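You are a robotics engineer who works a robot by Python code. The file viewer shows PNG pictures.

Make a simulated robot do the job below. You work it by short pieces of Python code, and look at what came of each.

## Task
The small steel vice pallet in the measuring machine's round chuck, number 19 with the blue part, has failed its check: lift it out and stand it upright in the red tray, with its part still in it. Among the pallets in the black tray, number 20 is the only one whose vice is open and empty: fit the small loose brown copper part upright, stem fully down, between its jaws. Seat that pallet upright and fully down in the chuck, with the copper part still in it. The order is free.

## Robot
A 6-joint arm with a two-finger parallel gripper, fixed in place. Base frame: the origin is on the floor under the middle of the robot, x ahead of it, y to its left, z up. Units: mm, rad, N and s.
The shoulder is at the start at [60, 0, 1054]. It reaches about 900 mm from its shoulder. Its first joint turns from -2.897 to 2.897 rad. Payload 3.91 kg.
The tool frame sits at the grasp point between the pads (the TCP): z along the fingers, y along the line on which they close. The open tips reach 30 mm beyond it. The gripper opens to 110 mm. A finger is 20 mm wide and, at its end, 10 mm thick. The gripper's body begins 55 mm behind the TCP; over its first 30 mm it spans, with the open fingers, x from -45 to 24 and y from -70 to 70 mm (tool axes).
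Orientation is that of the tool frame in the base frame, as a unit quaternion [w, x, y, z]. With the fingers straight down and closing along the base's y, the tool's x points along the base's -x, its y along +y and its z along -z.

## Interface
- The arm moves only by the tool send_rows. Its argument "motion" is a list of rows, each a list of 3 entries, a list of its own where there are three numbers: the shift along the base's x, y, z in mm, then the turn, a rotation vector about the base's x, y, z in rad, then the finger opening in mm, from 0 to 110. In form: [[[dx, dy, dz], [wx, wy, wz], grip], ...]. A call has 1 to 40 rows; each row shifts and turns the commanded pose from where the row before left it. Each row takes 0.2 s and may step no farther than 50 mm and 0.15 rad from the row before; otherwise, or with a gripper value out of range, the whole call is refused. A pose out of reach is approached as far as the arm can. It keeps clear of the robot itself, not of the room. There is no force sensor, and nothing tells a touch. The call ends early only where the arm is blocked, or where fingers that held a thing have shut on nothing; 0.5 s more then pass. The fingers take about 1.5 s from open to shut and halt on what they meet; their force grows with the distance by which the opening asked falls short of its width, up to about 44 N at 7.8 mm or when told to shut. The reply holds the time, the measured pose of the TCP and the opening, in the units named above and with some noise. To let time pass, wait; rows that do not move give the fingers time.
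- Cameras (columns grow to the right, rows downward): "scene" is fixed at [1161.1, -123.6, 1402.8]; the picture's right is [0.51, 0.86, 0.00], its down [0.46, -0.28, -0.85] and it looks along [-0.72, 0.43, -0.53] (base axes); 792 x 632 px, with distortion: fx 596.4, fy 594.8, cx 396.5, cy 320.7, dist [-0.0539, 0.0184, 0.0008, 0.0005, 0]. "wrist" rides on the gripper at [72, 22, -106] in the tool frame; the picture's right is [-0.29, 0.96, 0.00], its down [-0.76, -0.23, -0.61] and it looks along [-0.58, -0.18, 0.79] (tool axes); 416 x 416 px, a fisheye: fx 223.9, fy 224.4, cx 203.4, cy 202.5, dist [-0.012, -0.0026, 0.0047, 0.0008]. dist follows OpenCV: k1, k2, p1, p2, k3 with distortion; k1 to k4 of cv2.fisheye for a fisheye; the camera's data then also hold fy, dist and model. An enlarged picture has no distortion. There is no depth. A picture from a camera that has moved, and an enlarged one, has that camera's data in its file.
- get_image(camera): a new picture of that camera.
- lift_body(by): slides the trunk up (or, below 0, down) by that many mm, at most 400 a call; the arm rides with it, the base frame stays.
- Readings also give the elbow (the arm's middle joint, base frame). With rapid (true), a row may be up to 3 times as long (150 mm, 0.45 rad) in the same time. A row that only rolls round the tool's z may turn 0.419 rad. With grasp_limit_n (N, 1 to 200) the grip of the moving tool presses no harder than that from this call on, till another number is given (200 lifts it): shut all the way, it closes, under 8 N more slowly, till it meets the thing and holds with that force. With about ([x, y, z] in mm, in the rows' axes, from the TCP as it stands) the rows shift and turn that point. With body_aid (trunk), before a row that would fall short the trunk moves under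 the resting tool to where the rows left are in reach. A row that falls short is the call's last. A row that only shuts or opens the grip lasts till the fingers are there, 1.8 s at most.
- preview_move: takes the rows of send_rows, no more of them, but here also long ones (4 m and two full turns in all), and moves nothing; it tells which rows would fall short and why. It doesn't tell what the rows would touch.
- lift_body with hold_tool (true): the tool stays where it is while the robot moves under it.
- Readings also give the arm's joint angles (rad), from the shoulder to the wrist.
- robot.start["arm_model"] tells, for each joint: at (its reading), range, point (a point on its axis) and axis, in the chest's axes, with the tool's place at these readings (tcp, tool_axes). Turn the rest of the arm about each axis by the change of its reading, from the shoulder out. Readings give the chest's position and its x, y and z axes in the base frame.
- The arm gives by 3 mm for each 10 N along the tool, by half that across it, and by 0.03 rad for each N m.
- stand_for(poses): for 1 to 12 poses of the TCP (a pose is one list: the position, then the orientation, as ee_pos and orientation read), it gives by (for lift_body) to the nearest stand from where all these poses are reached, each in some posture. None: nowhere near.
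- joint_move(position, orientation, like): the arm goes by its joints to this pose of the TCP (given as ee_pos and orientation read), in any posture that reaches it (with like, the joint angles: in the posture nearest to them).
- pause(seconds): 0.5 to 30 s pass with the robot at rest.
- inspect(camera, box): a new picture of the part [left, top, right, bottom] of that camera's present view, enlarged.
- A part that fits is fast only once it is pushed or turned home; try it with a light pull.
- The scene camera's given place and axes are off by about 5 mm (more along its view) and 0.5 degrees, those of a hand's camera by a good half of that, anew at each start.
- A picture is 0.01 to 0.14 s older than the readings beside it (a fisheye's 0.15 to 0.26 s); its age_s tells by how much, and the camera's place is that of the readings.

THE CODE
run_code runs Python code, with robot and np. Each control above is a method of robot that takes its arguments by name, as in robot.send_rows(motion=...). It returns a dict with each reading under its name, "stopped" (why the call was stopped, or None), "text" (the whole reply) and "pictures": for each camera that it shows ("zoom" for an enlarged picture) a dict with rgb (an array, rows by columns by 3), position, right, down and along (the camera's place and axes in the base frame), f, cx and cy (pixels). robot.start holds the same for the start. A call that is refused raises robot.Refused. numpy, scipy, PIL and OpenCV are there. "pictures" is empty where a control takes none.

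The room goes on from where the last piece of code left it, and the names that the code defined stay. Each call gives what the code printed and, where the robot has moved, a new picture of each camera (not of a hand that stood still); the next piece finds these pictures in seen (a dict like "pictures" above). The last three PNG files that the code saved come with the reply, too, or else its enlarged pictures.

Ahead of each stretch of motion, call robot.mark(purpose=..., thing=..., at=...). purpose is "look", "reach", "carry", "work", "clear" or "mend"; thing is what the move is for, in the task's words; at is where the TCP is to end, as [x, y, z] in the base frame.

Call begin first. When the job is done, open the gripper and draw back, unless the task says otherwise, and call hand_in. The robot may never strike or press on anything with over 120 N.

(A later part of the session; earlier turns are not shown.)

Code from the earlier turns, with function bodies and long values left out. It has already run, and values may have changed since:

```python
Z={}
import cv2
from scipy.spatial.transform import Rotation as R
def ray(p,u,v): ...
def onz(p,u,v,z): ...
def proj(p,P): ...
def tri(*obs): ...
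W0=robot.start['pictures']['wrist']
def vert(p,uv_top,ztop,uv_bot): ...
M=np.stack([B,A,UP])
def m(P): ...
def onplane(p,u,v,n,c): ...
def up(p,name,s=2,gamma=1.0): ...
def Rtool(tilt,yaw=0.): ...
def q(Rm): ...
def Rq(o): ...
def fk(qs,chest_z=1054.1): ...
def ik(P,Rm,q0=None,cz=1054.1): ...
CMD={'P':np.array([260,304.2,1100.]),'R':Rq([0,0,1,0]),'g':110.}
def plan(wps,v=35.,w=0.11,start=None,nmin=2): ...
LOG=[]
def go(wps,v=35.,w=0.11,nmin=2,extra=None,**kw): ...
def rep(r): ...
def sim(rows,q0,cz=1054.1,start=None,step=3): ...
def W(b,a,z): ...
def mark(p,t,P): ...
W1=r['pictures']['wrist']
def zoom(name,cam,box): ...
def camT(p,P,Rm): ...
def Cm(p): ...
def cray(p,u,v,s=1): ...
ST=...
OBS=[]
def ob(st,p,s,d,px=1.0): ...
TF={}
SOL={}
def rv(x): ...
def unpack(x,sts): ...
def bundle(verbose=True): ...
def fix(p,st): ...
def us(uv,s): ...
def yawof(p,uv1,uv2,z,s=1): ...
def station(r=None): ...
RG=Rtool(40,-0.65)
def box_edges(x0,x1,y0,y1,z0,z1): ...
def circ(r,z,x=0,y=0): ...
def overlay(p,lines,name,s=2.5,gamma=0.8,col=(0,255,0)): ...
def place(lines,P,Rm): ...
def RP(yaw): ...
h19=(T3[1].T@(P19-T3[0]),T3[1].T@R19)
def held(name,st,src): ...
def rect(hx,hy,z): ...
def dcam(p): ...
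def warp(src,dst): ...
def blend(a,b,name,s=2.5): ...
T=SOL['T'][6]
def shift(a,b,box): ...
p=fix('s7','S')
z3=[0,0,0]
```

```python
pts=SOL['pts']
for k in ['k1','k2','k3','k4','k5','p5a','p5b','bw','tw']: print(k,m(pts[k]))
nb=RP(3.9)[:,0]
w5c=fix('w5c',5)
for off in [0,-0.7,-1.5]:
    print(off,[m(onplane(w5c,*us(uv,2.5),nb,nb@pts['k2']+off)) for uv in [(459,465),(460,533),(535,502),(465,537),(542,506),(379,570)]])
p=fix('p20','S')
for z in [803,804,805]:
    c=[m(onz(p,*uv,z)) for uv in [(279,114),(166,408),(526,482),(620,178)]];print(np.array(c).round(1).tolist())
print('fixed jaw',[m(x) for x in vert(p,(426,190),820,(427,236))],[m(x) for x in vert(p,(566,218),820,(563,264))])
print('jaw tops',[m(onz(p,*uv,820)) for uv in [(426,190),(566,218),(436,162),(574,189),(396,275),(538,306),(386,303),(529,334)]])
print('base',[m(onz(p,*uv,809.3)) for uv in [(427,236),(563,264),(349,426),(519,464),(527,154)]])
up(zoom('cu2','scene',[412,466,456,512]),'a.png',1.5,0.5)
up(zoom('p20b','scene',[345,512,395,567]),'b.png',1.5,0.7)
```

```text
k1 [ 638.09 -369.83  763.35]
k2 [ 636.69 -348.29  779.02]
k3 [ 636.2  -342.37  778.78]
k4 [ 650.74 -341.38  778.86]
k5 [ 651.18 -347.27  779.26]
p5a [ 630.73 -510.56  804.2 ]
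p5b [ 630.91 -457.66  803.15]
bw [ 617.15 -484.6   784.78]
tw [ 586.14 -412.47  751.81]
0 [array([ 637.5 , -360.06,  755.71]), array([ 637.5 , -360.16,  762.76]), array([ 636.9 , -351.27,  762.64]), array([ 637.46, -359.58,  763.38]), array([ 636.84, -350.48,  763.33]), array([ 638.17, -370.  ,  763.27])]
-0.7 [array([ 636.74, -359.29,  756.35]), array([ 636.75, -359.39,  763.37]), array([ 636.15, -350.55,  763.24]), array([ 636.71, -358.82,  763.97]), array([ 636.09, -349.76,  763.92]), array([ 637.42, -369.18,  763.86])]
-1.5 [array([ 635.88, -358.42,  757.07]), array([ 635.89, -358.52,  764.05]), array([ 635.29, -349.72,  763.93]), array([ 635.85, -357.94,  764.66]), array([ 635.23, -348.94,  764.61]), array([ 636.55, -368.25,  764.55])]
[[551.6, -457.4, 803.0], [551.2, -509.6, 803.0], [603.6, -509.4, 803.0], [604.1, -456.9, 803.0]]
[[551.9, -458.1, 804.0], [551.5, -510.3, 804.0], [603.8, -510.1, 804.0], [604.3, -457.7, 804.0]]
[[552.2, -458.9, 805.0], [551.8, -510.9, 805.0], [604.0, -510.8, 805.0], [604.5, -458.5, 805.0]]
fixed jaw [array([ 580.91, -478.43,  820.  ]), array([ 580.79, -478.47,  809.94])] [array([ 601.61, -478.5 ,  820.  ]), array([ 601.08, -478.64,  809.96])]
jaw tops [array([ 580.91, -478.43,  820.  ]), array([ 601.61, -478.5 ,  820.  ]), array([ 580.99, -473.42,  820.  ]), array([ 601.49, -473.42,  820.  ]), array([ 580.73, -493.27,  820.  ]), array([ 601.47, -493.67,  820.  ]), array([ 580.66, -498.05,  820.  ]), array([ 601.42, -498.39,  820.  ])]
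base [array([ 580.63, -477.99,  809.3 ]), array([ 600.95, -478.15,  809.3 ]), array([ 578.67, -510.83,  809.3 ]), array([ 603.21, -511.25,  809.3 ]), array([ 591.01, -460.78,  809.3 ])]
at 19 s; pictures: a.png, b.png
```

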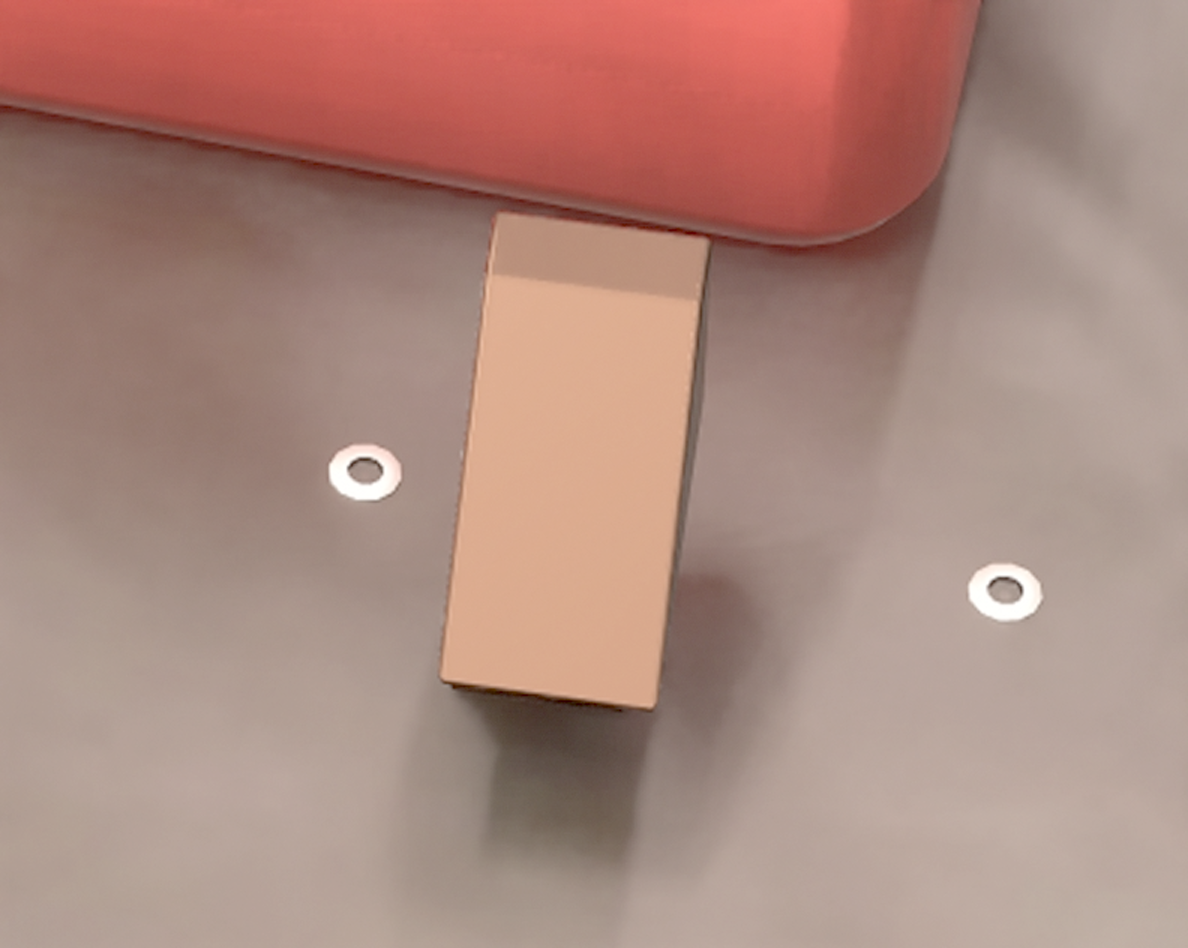

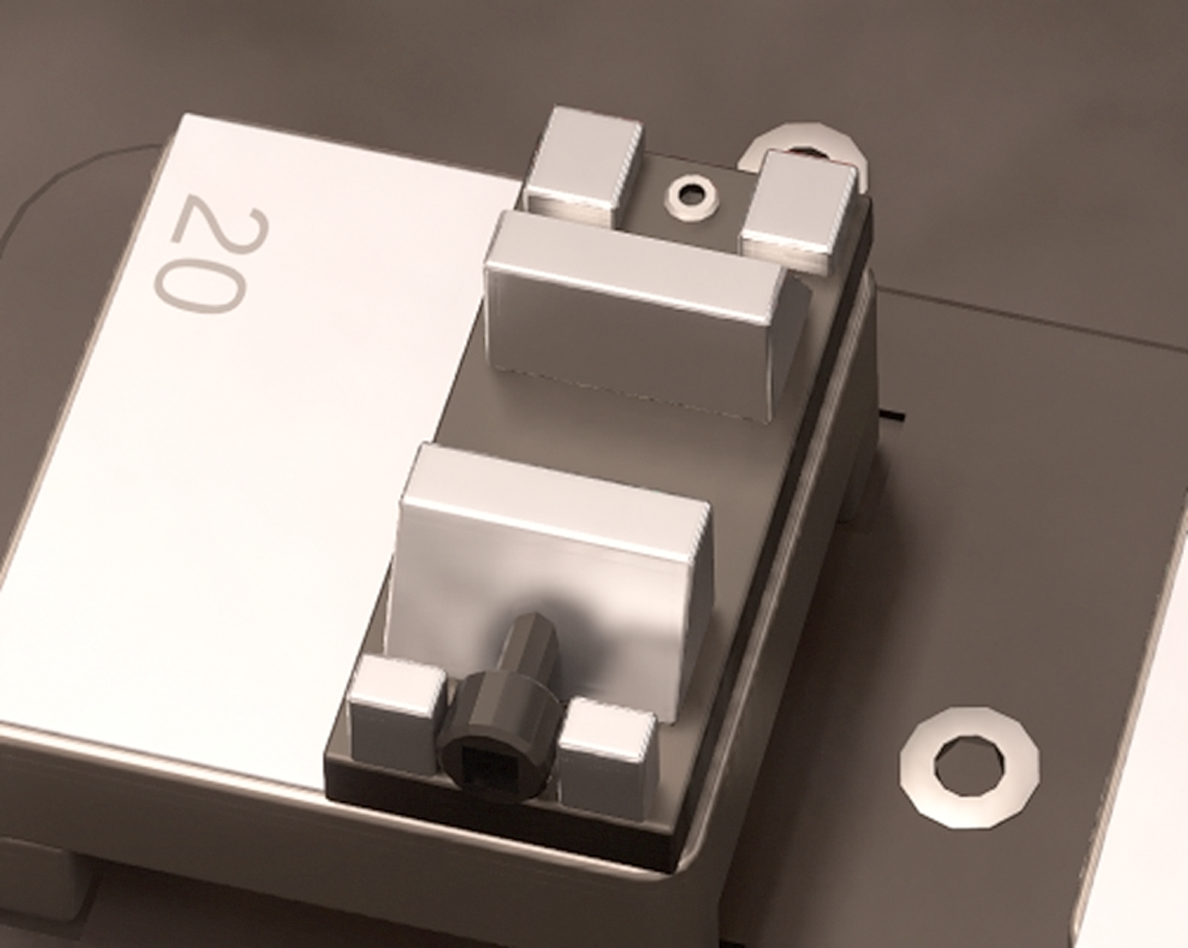

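```python
p=fix('cu2','S');print('stem foot',[m(onz(p,*us(uv,1.5),751.5)) for uv in [(453,686),(623,712)]])
RCU=Rtool(14,-90+3.9)
GCU=W(644.2,-351.5,767.0)-30*RCU[:,2];print(m(GCU))
def mid(R1,R2,t): return rv(t*R.from_matrix(R2@R1.T).as_rotvec())@R1
wps=[(W(592,-225,846),RG,66),(W(585,-245,880),mid(RG,RCU,.15),62),(W(615,-305,885),mid(RG,RCU,.65),44),(GCU-36*RCU[:,2],RCU,36)]
rows=plan(wps,v=24,w=0.115);print(len(rows),max(np.linalg.norm(x[1]) for x in rows))
def handpts(g):
    L=[]
    for s_ in (-1,1):
        for x in (-10,0,10):
            for z in np.linspace(-55,30,10):
                L+=[[x,s_*g/2,z],[x,s_*(g/2+(10 if z>3 else 14)),z]]
    for x in (-45,24):
        for y in np.linspace(-70,70,11): L+=[[x,y,-55],[x,y,-85]]
    for i in (-15,15):
        for j in (-15,15):
            for k in (-30,3): L.append(list(SOL['c']+SOL['rc']@[i,j,k]))
    return np.array(L,float)
def clear(rows,boxes):
    P=CMD['P'].copy();Rm=CMD['R'].copy();out={k:[] for k in boxes}
    for r_ in rows:
        P=P+r_[0];Rm=rv(r_[1])@Rm;X=(handpts(r_[2])@Rm.T+P)@M.T
        for k,(lo,hi) in boxes.items(): out[k].append(int(np.linalg.norm(np.maximum(0,np.maximum(np.array(lo)-X,X-np.array(hi))),axis=1).min()))
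    for k,v in out.items(): print(k,v)
BX={'p19':([603,-254,755],[657,-199,801]),'vice19':([631,-254,800],[657,-199,817]),'blue':([636,-233,800],[651,-219,844]),'traywall':([555,-319,751],[665,-315,792])}
clear(rows,BX);clear(plan(wps+[(GCU,RCU,36)],v=24),BX)
sim(rows,np.array(LOG[-1]['joint angles']));print(ik(GCU,RCU))
print(robot.preview_move(motion=plan(wps+[(GCU,RCU,36)],v=24))['text'])
```

```text
stem foot [array([ 637.34, -359.9 ,  751.5 ]), array([ 649.01, -359.46,  751.5 ])]
[ 643.71 -344.26  796.11]
17 0.13261556330173133
p19 [4, 6, 24, 44, 51, 52, 53, 54, 56, 58, 63, 67, 67, 68, 71, 74, 75]
vice19 [4, 7, 25, 40, 43, 42, 41, 39, 40, 44, 50, 55, 58, 62, 67, 70, 71]
blue [25, 27, 30, 25, 25, 23, 22, 23, 31, 42, 53, 62, 69, 74, 70, 60, 56]
traywall [46, 48, 56, 62, 62, 60, 58, 58, 58, 58, 59, 57, 50, 38, 23, 16, 14]
p19 [4, 5, 22, 41, 50, 52, 53, 54, 55, 56, 59, 63, 67, 68, 69, 71, 74, 75, 70, 64]
vice19 [4, 7, 23, 38, 43, 43, 41, 40, 39, 41, 45, 50, 55, 58, 62, 67, 70, 68, 54, 48]
blue [25, 27, 31, 25, 26, 24, 22, 22, 25, 34, 44, 54, 62, 69, 75, 75, 61, 44, 28, 23]
traywall [46, 48, 55, 61, 62, 60, 59, 58, 58, 58, 58, 59, 57, 51, 41, 28, 16, 14, 14, 14]
0 [ 610. -225.  822.] [-0.41  1.03  1.48  1.68  0.24 -1.98] 0.0 0.01
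3 [ 586. -238.  875.] [-0.39  0.87  1.56  1.2   0.19 -1.37] 0.0 0.5
6 [ 591. -268.  883.] [-0.41  0.88  1.45  0.03  0.25  0.11] 0.0 0.38
9 [ 608. -295.  885.] [-0.42  0.95  1.25 -0.25  0.52  0.67] 0.0 0.13
12 [ 625. -318.  875.] [-0.42  1.08  0.99 -0.27  0.82  0.98] 0.0 0.09
15 [ 642. -334.  835.] [-0.41  1.28  0.67 -0.25  1.08  1.2 ] 0.0 0.09
16 [ 643. -336.  831.] [-0.41  1.3   0.64 -0.25  1.1   1.22] 0.0 0.03
(array([-0.4 ,  1.38,  0.  ,  0.59, -0.25,  1.07,  1.21]), np.float64(2.5191792650152225e-13))
every row is in reach
at 19 s; pictures: scene, wrist
```

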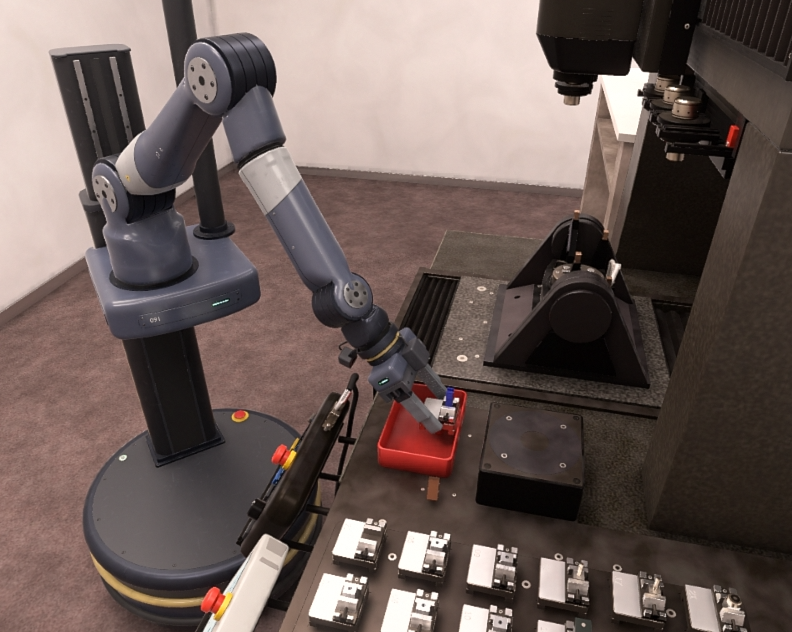

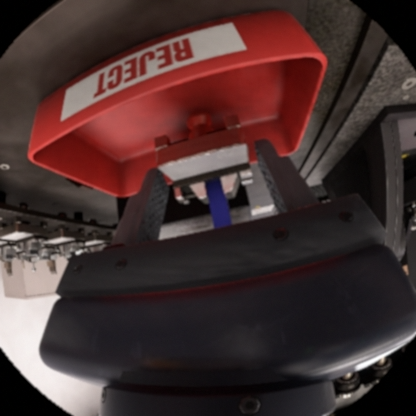

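```python
mark('clear','pallet 19 with the blue part',W(586,-225,856))
r=go([(W(586,-225,856),RG,76)],v=22)
wps=[(W(586,-250,888),Rtool(27,-18),64),(W(615,-305,885),Rtool(16,-60),44),(GCU-32*RCU[:,2],RCU,36)]
rows=plan(wps,v=24,w=0.115);clear(rows,BX);sim(rows,np.array(LOG[-1]['joint angles']),step=2)
mark('reach','copper part',GCU)
r=go(wps,v=24,w=0.115);station()
up(zoom('w9','wrist',[160,100,250,190]),'a.png',2.5,0.6)
up(zoom('w9b','wrist',[60,130,200,260]),'b.png',2.5,0.7)
up(zoom('s9','scene',[400,440,470,510]),'c.png',1.5,0.8)
```

```text
stopped None t 20.8 m [ 584.25 -225.86  860.5 ] cmd [ 586. -225.  856.] rot err(deg,m) [ 0.03 -0.02 -0.1 ] open 76.1 q [-0.38, 0.904, 0.0, 1.585, 1.587, 0.255, -1.902] chest [1.1, 0.2, 1053.2]
p19 [30, 37, 48, 54, 55, 55, 55, 55, 55, 58, 62, 64, 65, 69, 74, 75]
vice19 [31, 36, 43, 47, 47, 45, 42, 40, 40, 43, 50, 54, 59, 65, 70, 71]
blue [36, 30, 27, 27, 25, 23, 24, 26, 34, 44, 56, 65, 72, 71, 57, 52]
traywall [55, 58, 65, 69, 67, 65, 64, 63, 62, 61, 61, 55, 40, 22, 14, 14]
0 [ 586. -227.  859.] [-0.39  0.91  1.57  1.48  0.23 -1.78] 0.0 0.13
2 [ 586. -239.  880.] [-0.42  0.86  1.49  0.38  0.27 -0.54] 0.0 0.69
4 [ 586. -255.  888.] [-0.43  0.87  1.41  0.01  0.42  0.  ] 0.0 0.2
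6 [ 593. -272.  888.] [-0.43  0.91  1.3  -0.12  0.56  0.32] 0.0 0.15
8 [ 604. -289.  887.] [-0.43  0.97  1.16 -0.19  0.72  0.58] 0.0 0.13
10 [ 615. -305.  885.] [-0.43  1.05  1.   -0.23  0.89  0.81] 0.0 0.11
12 [ 628. -322.  864.] [-0.42  1.16  0.83 -0.24  1.01  1.02] 0.0 0.11
14 [ 641. -335.  832.] [-0.41  1.29  0.66 -0.25  1.09  1.19] 0.0 0.07
15 [ 643. -337.  827.] [-0.41  1.31  0.63 -0.25  1.1   1.22] 0.0 0.03
stopped None t 24.4 m [ 641.88 -336.46  829.5 ] cmd [ 643.18 -336.54  827.16] rot err(deg,m) [ 0.2  -0.05 -0.  ] open 36.7 q [-0.408, 1.297, 0.0, 0.651, -0.244, 1.096, 1.213] chest [1.6, 0.4, 1053.2]
station 7
at 24 s; pictures: scene, wrist, a.png, b.png, c.png
```

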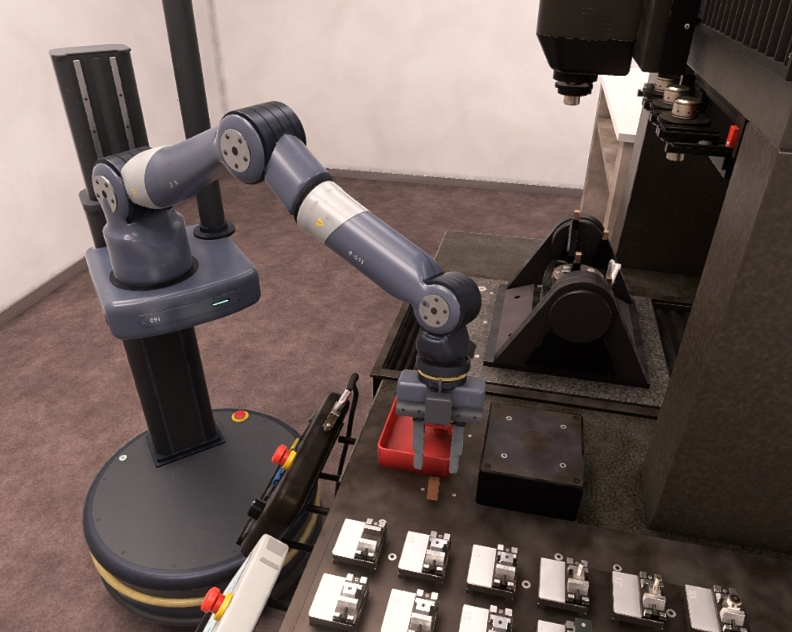

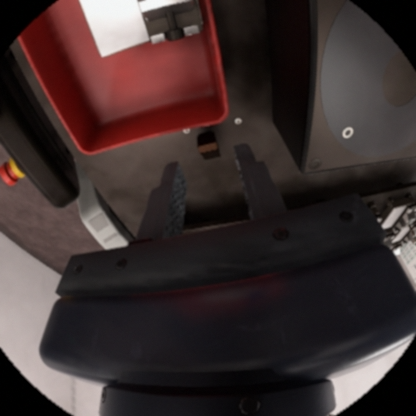

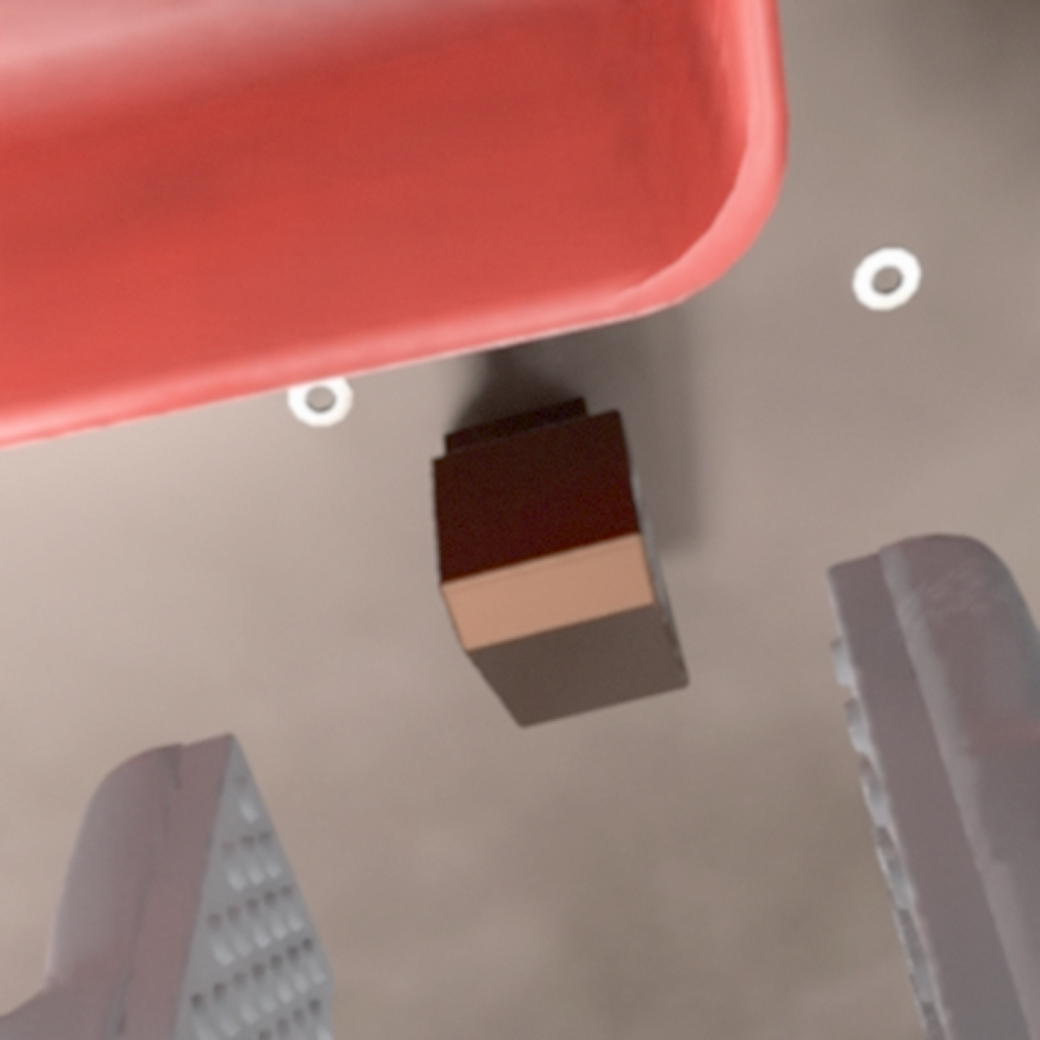

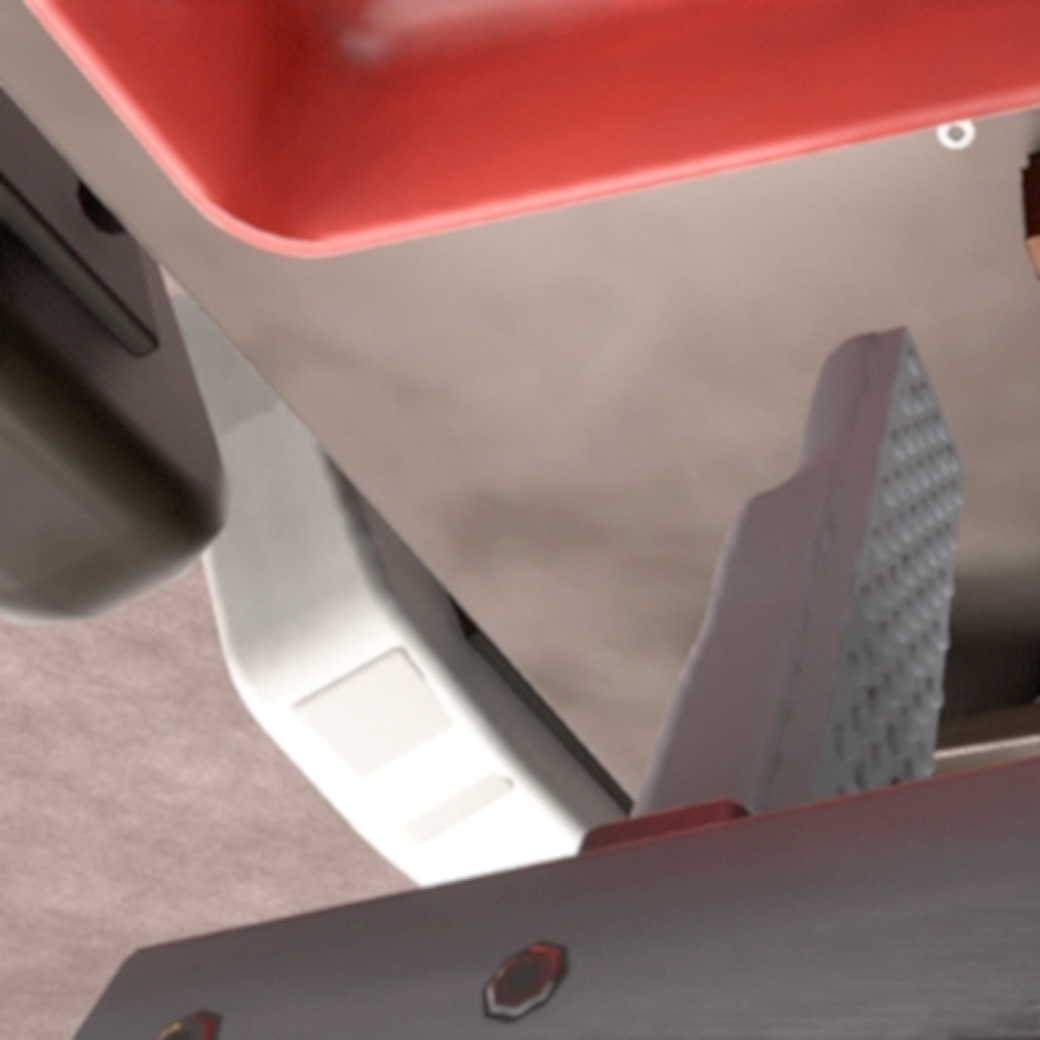

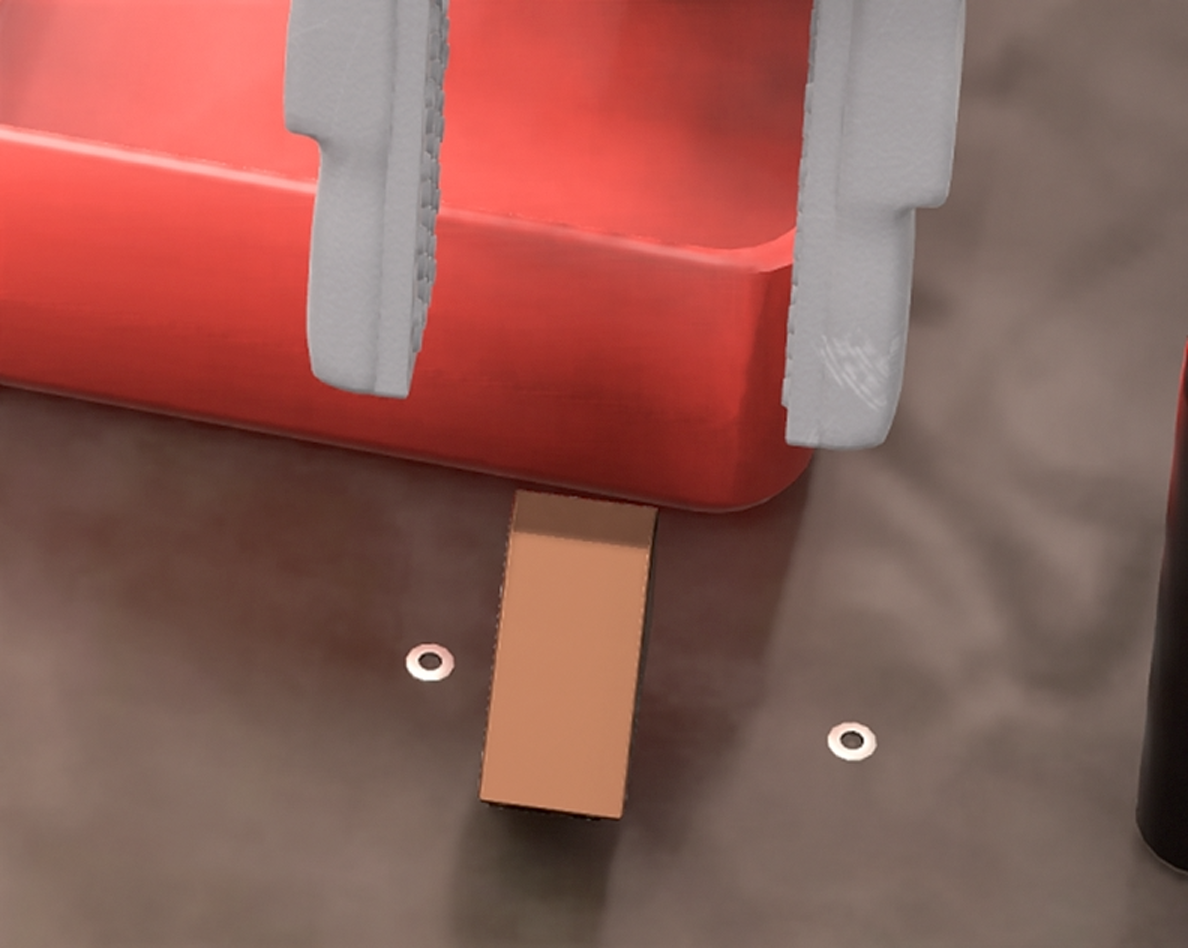

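```python
ob(7,'w9',2.5,dict(k1=(523,727),k2=(468,651),k3=(443,584),k4=(640,531),k5=(654,601),k6=(690,684),sa=(320,398),sb=(887,279),fR1c=(827,568),fL1c=(236,732),fL2c=(333,985)),1)
ob('S','s9',1.5,dict(sa=(430,662),sb=(852,741),k6=(622,819),k1=(481,800),fL2c=(409,398),fR2c=(785,443)),1.5)
TF.update(fR1c=(7,[10,18.35,30]),fR2c=(7,[-10,18.35,30]),fL1c=(7,[10,-18.35,30]),fL2c=(7,[-10,-18.35,30]))
ob(7,'w9b',2.5,dict(rm=(403,648)),1.5);ob('S','pend',1,dict(rm=(402,432)),1.5)
ob(7,seen['wrist'],1,dict(bx=(348,132)),0.6);ob('S','s5',1.5,dict(bx=(1060,602)),1)
bundle()
pts=SOL['pts']
for k in ['k1','k2','k3','k4','k5','k6','sa','sb','tw','rm','bx']: print(k,m(pts[k]))
w9=fix('w9',7);zt=(pts['sa'][2]+pts['sb'][2])/2-0.3
print('stem +a foot',[m(onz(w9,*us(uv,2.5),zt)) for uv in [(445,435),(584,398)]])
p=fix('cu2','S');print('stem -a foot',[m(onz(p,*us(uv,1.5),zt)) for uv in [(453,686),(623,712)]])
print('head back',[m(x) for x in vert(w9,us((443,584),2.5),pts['k3'][2],us((433,460),2.5))],[m(x) for x in vert(w9,us((640,531),2.5),pts['k4'][2],us((619,410),2.5))])
print(yawof(w9,(443,584),(640,531),779,2.5),yawof(w9,(523,727),(690,684),763.3,2.5),yawof(w9,(619,410),(690,684),763.3,2.5))
T=SOL['T'][7];print(m(T[0]),M@T[1],dcam(Z['w9']))
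print([T[1].T@(pts[k]-T[0]) for k in ['k1','k2','k3','k4','k5','k6']])
```

```text
scene [-1.1 -3.5 -1.6  4.6 -1.8 -6.3] [2.  1.9 2.4 2.  2.6 1.7] mount [-2.1 -4.9  2.6  4.1 -0.2 -2.3] [0.4 0.4 0.4 2.2 2.4 1.6]
st 0 [ 1.07  0.4  -0.14] [ 0.9 -1.8 -0.4]
st 1 [ 0.33 -0.61 -1.02] [ 0.6  1.5 -0.6]
st 2 [-0.67  0.2   0.95] [-0.3  0.8  0.2]
st 3 [-0.99 -0.09 -0.49] [ 0.3 -0.4 -0.8]
st 4 [-0.78 -0.23  0.15] [ 0.8 -1.9 -0.2]
st 5 [-0.52 -0.64 -0.38] [-1.5  0.2 -0.7]
st 6 [1.24 1.56 0.53] [-0.1  0.4  0.7]
st 7 [ 0.86 -0.17  0.47] [-0.2  2.6  0.8]
rms 0.8056482129203092 [(2, 'fL2b', array([2.9, 2.6])), (7, 'fR1c', array([-4.7,  0.1])), (7, 'fL1c', array([ 2.6, -1.6])), (7, 'fL2c', array([ 5. , -0.6])), ('S', 'fR2c', array([-6.5, -1. ]))]
k1 [ 637.61 -369.47  763.58]
k2 [ 636.58 -348.22  779.26]
k3 [ 636.18 -342.29  779.01]
k4 [ 650.5  -341.35  779.22]
k5 [ 650.65 -347.12  779.64]
k6 [ 651.86 -368.62  763.49]
sa [ 627.79 -342.66  751.94]
sb [ 672.2  -343.5   752.44]
tw [ 585.72 -412.04  752.13]
rm [ 464.91 -455.7   722.67]
bx [ 732.29 -319.29  818.64]
stem +a foot [array([ 636.56, -348.38,  751.89]), array([ 647.9 , -347.95,  751.89])]
stem -a foot [array([ 636.87, -359.67,  751.89]), array([ 648.51, -359.23,  751.89])]
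head back [array([ 636.49, -342.29,  779.01]), array([ 636.48, -342.29,  764.07])] [array([ 650.66, -341.41,  779.22]), array([ 650.63, -341.41,  764.52])]
(np.float64(2.97), array([ 636.49, -342.3 ,  779.  ]), array([ 650.65, -341.57,  779.  ])) (np.float64(3.01), array([ 637.58, -369.53,  763.3 ]), array([ 651.79, -368.78,  763.3 ])) (np.float64(2.54), array([ 650.61, -342.21,  763.3 ]), array([ 651.79, -368.78,  763.3 ]))
[ 642.74 -336.63  829.97] [[-0.07  1.    0.01]
 [ 0.97  0.07 -0.24]
 [-0.24 -0.   -0.97]] [ 642.06 -335.39  830.55]
[array([-15.63,  -7.27,  72.21]), array([ 1.28, -6.86, 51.91]), array([ 7.11, -6.85, 50.73]), array([ 7.02,  7.5 , 50.52]), array([ 1.32,  7.25, 51.48]), array([-15.74,   7.01,  72.31])]
at 24 s; pictures: none, as the robot has not moved
```

```python
for k in list(TF):
    if k[0]=='f': s_,v_=TF[k];v_=list(v_);v_[1]+=0.65*np.sign(v_[1]);TF[k]=(s_,v_)
bundle();pts=SOL['pts'];T=SOL['T'][7]
RCU=Rtool(14,-90+3.0)
ridge=(pts['k2']+pts['k5'])/2
tipc=ridge+RP(3)@[0,-3.8,-12.2];d=tipc-30*RCU[:,2]-T[0];print(m(tipc),m(d))
assert np.linalg.norm(m(d)-[0.6,-7.7,-33.5])<3
GCU=CMD['P']+d
mark('reach','copper part',GCU)
r=go([(GCU,RCU,27)],v=12,extra=[[z3,z3,27.],[z3,z3,0.]]);station()
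up(zoom('w10','wrist',[160,125,250,215]),'a.png',2.5,0.6)
up(zoom('s10','scene',[400,440,470,510]),'c.png',1.5,0.8)
```

```text
scene [ 0.9 -4.2  0.1  3.  -0.8 -6.3] [2.  1.9 2.4 2.  2.6 1.7] mount [-1.6 -4.8  1.5  4.3 -0.3 -2.3] [0.4 0.3 0.4 2.2 2.4 1.6]
st 0 [ 0.52  0.26 -0.17] [ 1.2 -1.  -0.7]
st 1 [ 0.45 -0.39 -1.  ] [ 0.8  1.2 -0.9]
st 2 [-0.18  0.39  0.82] [-0.1  0.7  0.1]
st 3 [-0.56  0.13 -0.59] [ 0.4 -0.4 -0.9]
st 4 [-0.45 -0.02  0.37] [ 1.  -2.  -0.2]
st 5 [-0.79 -0.71 -0.4 ] [-1.6 -0.2  0.2]
st 6 [0.91 1.46 0.42] [-0.  -0.2  1.9]
st 7 [ 0.45 -0.85  0.5 ] [-0.5  2.9  0.9]
rms 0.6577977952058894 [(7, 'fL2c', array([ 2.7, -0.6])), ('S', 'fL2c', array([-4.5, -1.1])), ('S', 'fR2c', array([-4.4, -0.8]))]
[ 643.34 -352.15  767.26] [  0.63  -7.59 -33.63]
stopped None t 26.1 m [ 644.52 -345.9   795.3 ] cmd [ 643.81 -344.12  793.53] rot err(deg,m) [ 0.31 -0.12 -0.08] open 13.7 q [-0.396, 1.374, 0.0, 0.599, -0.244, 1.072, 1.227] chest [1.6, 0.4, 1053.2]
station 8
at 26 s; pictures: scene, wrist, a.png, c.png
```

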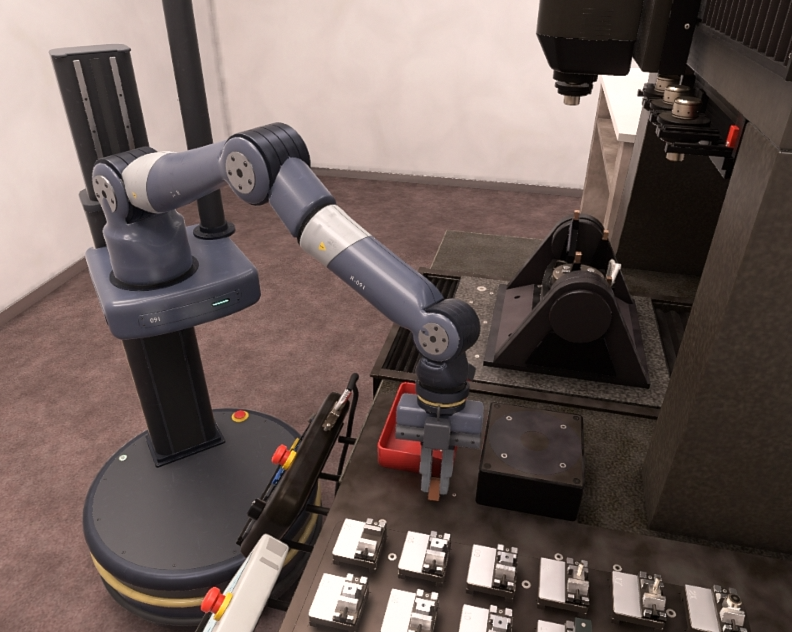

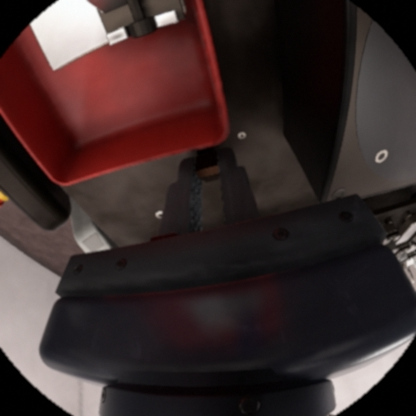

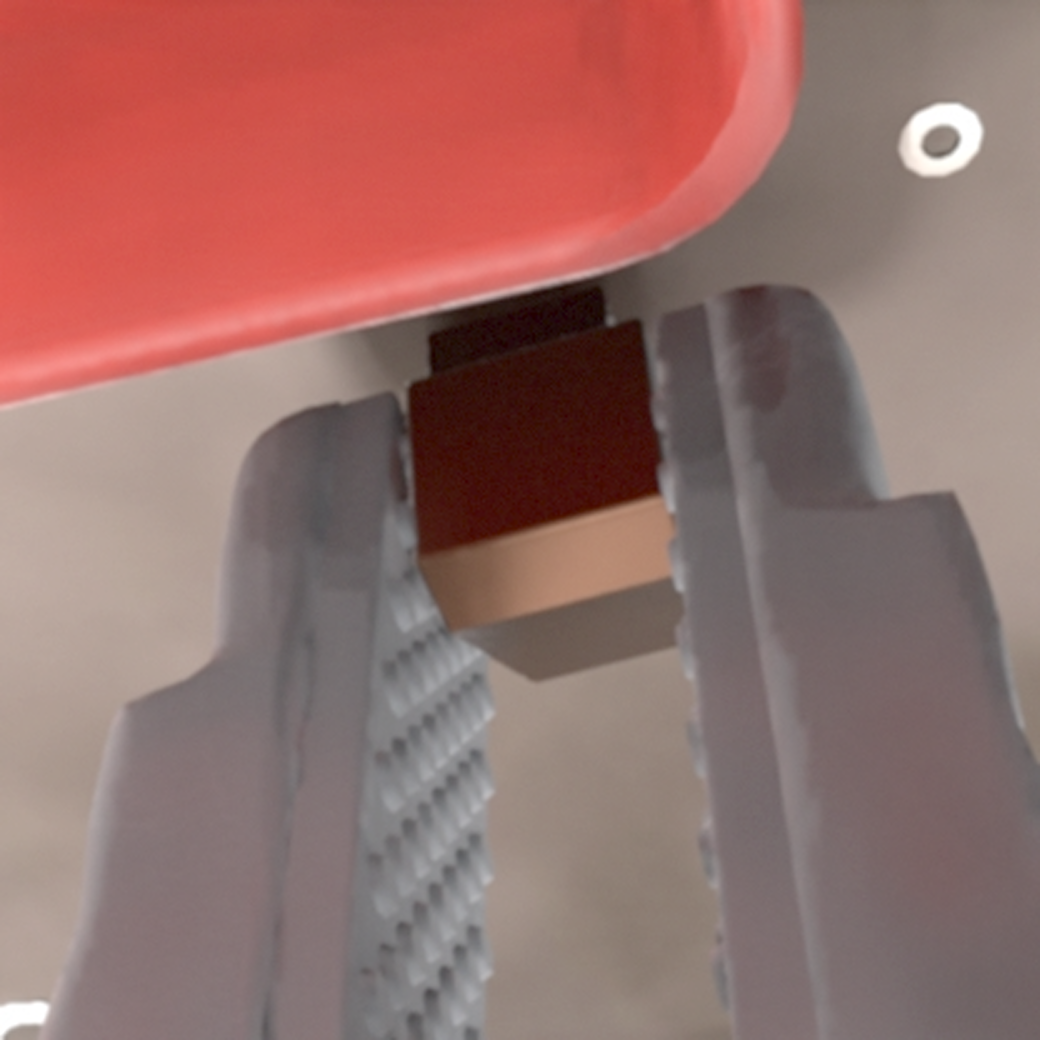

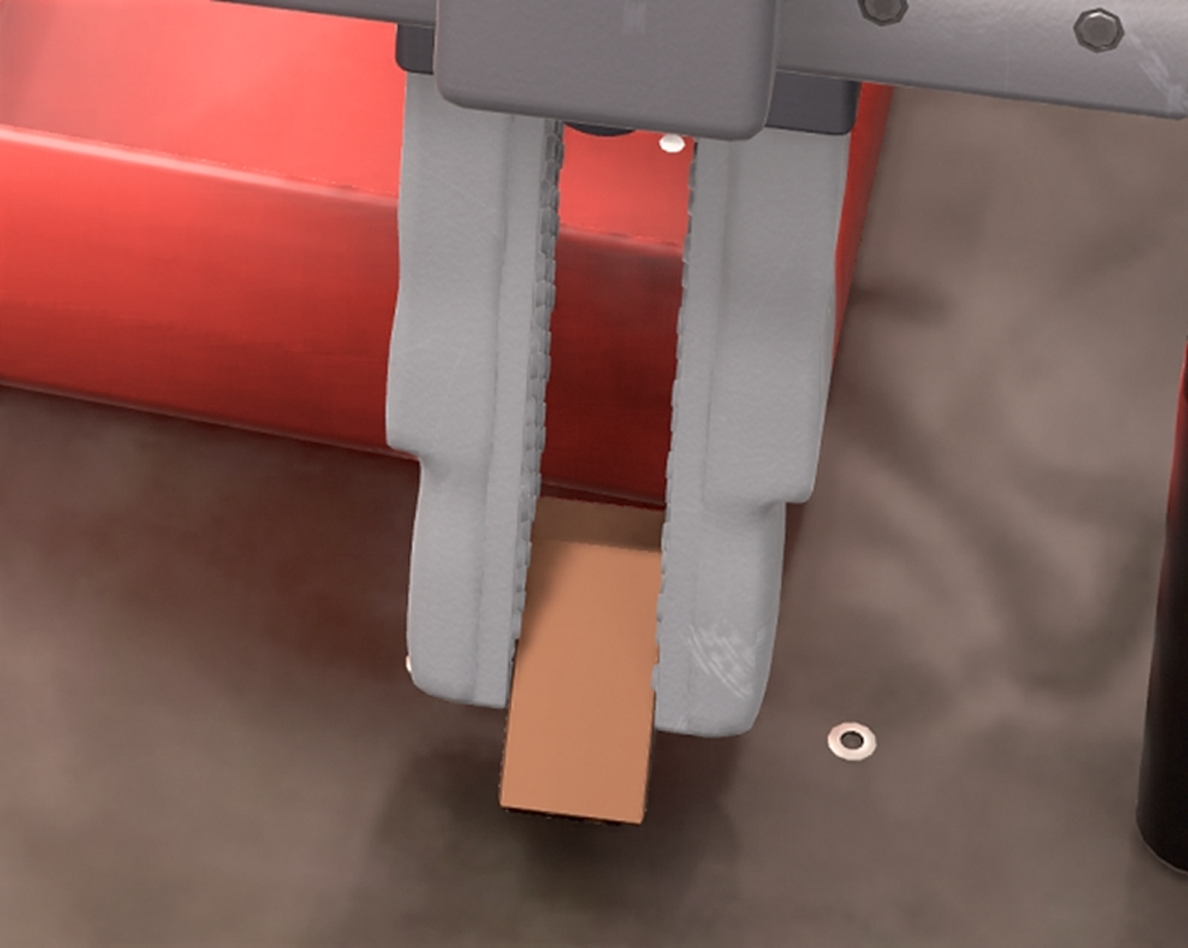

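```python
zoom('w10b','wrist',[130,180,200,250]);
ob(8,'w10',2.5,dict(g1=(537,682),g2=(450,632),g3=(419,557),g4=(663,493),sb=(941,140)),1)
ob(8,seen['wrist'],1,dict(bx=(381,156.5)),0.7)
ob('S','s10',1.5,dict(g1=(500,806),g2=(532,537),g3=(537,496),g4=(676,513)),2.5)
OBS[:]=[o for o in OBS if not (o[0]=='S' and o[1]=='g4')]
bundle();pts=SOL['pts']
for a_,b_ in [('g1','k1'),('g2','k2'),('g3','k3')]: print(m(pts[a_]),m(pts[a_]-pts[b_]))
zt=(pts['sa'][2]+pts['sb'][2])/2-0.3
w10=fix('w10',8);s10=fix('s10','S')
c=[onz(w10,*us(uv,2.5),zt) for uv in [(429,333),(603,286)]]+[onz(s10,*us(uv,1.5),zt) for uv in [(508,810),(622,826)]]
print([m(x) for x in c]);stem=np.mean(c,0);T8=SOL['T'][8]
hcu=(T8[1].T@(stem-T8[0]),T8[1].T@RP(3.0));print('stem',m(stem),hcu[0],m(T8[0]))
p=fix('p20b','S');zp=(pts['p5a'][2]+pts['p5b'][2])/2;print('plate z',zp,pts['bw'][2])
J=[onz(p,*us(uv,1.5),zp+16.3) for uv in [(484,265),(770,322),(423,441),(713,503)]];print([m(x) for x in J]);JC=np.mean(J,0)
RIN=Rtool(14,-90-0.5)
off=np.mean([SOL['T'][8][0]-CMD['P'],W(-0.9,-0.7,2.8)],0);print('off',m(off))
HOV=JC+[0,0,8]-RIN@hcu[0]-off;print(m(HOV))
wps=[(CMD['P']+W(0,-4,30),RCU,0),(W(625,-395,880),mid(RCU,RIN,.5),0),(HOV+W(4,14,12),RIN,0),(HOV,RIN,0)]
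rows=plan(wps+[(HOV-[0,0,20],RIN,0)],v=24);sim(rows,np.array(LOG[-1]['joint angles']))
print(robot.preview_move(motion=rows)['text'])
```

```text
scene [ 0.8 -4.3  0.   3.  -0.7 -6.4] [2.  1.8 2.3 2.  2.6 1.6] mount [-1.6 -4.8  1.5  4.4 -0.2 -2.2] [0.4 0.3 0.3 2.1 2.4 1.6]
st 0 [ 0.52  0.29 -0.16] [ 1.3 -1.1 -0.7]
st 1 [ 0.44 -0.38 -1.  ] [ 0.8  1.2 -0.9]
st 2 [-0.19  0.38  0.81] [-0.1  0.7  0.1]
st 3 [-0.58  0.12 -0.6 ] [ 0.4 -0.4 -0.9]
st 4 [-0.46 -0.03  0.36] [ 1.  -2.  -0.2]
st 5 [-0.86 -0.66 -0.44] [-1.5 -0.2  0.2]
st 6 [0.83 1.51 0.39] [ 0.  -0.2  1.8]
st 7 [ 0.35 -0.79  0.45] [-0.4  3.   0.9]
st 8 [ 0.25 -0.16  0.13] [-0.1 -0.  -0.1]
rms 0.6432758395208696 [(7, 'fL2c', array([ 2.7, -0.6])), ('S', 'fL2c', array([-4.6, -1.1])), ('S', 'fR2c', array([-4.4, -0.8]))]
[ 639.24 -370.87  763.85] [ 2.26 -0.71  0.33]
[ 637.79 -349.25  779.71] [ 1.83 -0.41  0.47]
[ 637.49 -343.39  779.4 ] [ 1.94 -0.51  0.43]
[array([ 637.85, -349.6 ,  751.7 ]), array([ 649.52, -349.18,  751.7 ]), array([ 638.46, -360.72,  751.7 ]), array([ 650.3, -360.1,  751.7])]
stem [ 644.03 -354.9   751.7 ] [ 1.81 -1.3  44.57] [ 644.77 -346.05  795.43]
plate z 804.2145926910338 785.2785363274868
[array([ 579.46, -478.57,  820.51]), array([ 600.1 , -478.67,  820.51]), array([ 579.33, -493.56,  820.51]), array([ 599.98, -493.9 ,  820.51])]
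off [ 0.03 -1.32  2.35]
[ 591.06 -475.85  869.85]
0 [ 644. -344.  799.] [-0.4   1.38  0.59 -0.25  1.08  1.23] 0.0 0.01
3 [ 638. -364.  856.] [-0.37  1.29  0.58 -0.24  1.17  1.18] 0.0 0.03
6 [ 615. -417.  881.] [-0.28  1.27  0.54 -0.23  1.21  1.11] 0.0 0.03
9 [ 591. -476.  870.] [-0.19  1.34  0.44 -0.21  1.23  1.03] 0.0 0.05
11 [ 591. -476.  850.] [-0.19  1.37  0.44 -0.22  1.2   1.04] 0.0 0.01
every row is in reach
at 26 s; pictures: scene, wrist, 122_zoom.png
```

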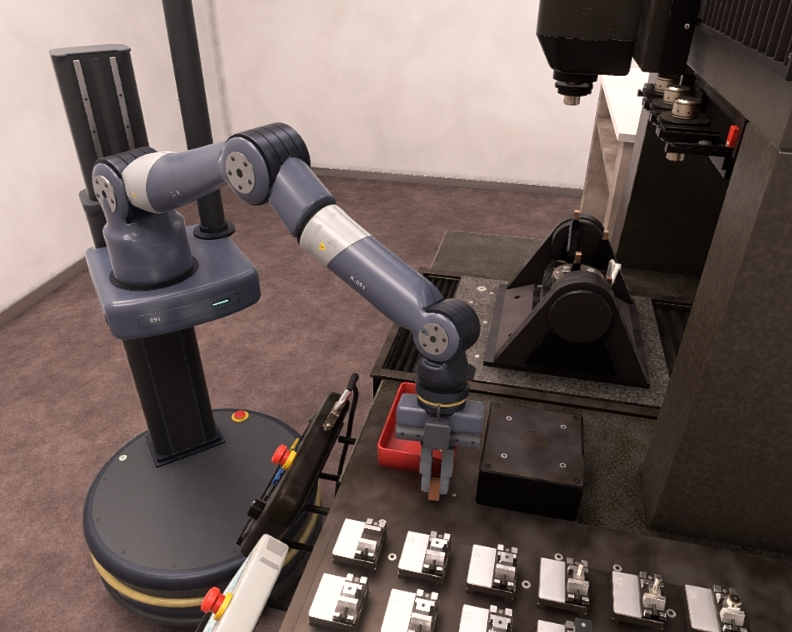

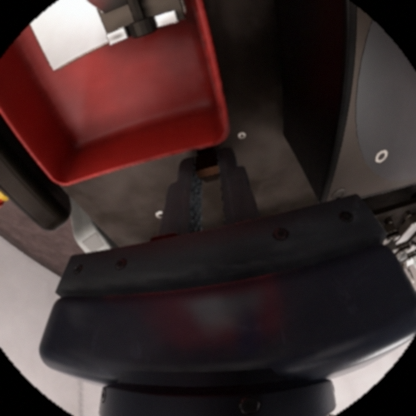

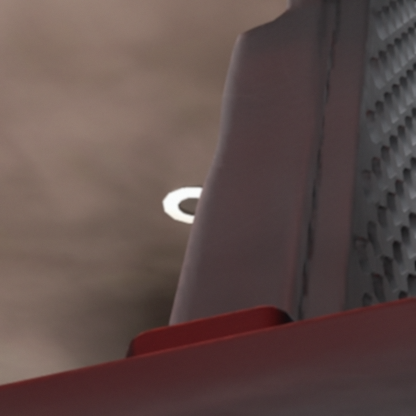

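```python
mark('carry','copper part',HOV-[0,0,18.5])
r=go(wps,v=20);station()
up(zoom('w11','wrist',[140,85,260,205]),'a.png',2.5,0.6)
up(zoom('w11b','wrist',[170,108,240,178]),'b.png',2.5,0.55)
up(zoom('s11','scene',[340,490,415,565]),'c.png',1.5,0.7)
```

```text
stopped None t 28.9 m [ 589.88 -477.47  872.9 ] cmd [ 591.06 -475.85  869.85] rot err(deg,m) [-0.3   0.31 -0.15] open 13.7 q [-0.187, 1.325, 0.0, 0.454, -0.22, 1.229, 1.03] chest [1.8, 0.0, 1053.2]
station 9
at 29 s; pictures: scene, wrist, a.png, b.png, c.png
```

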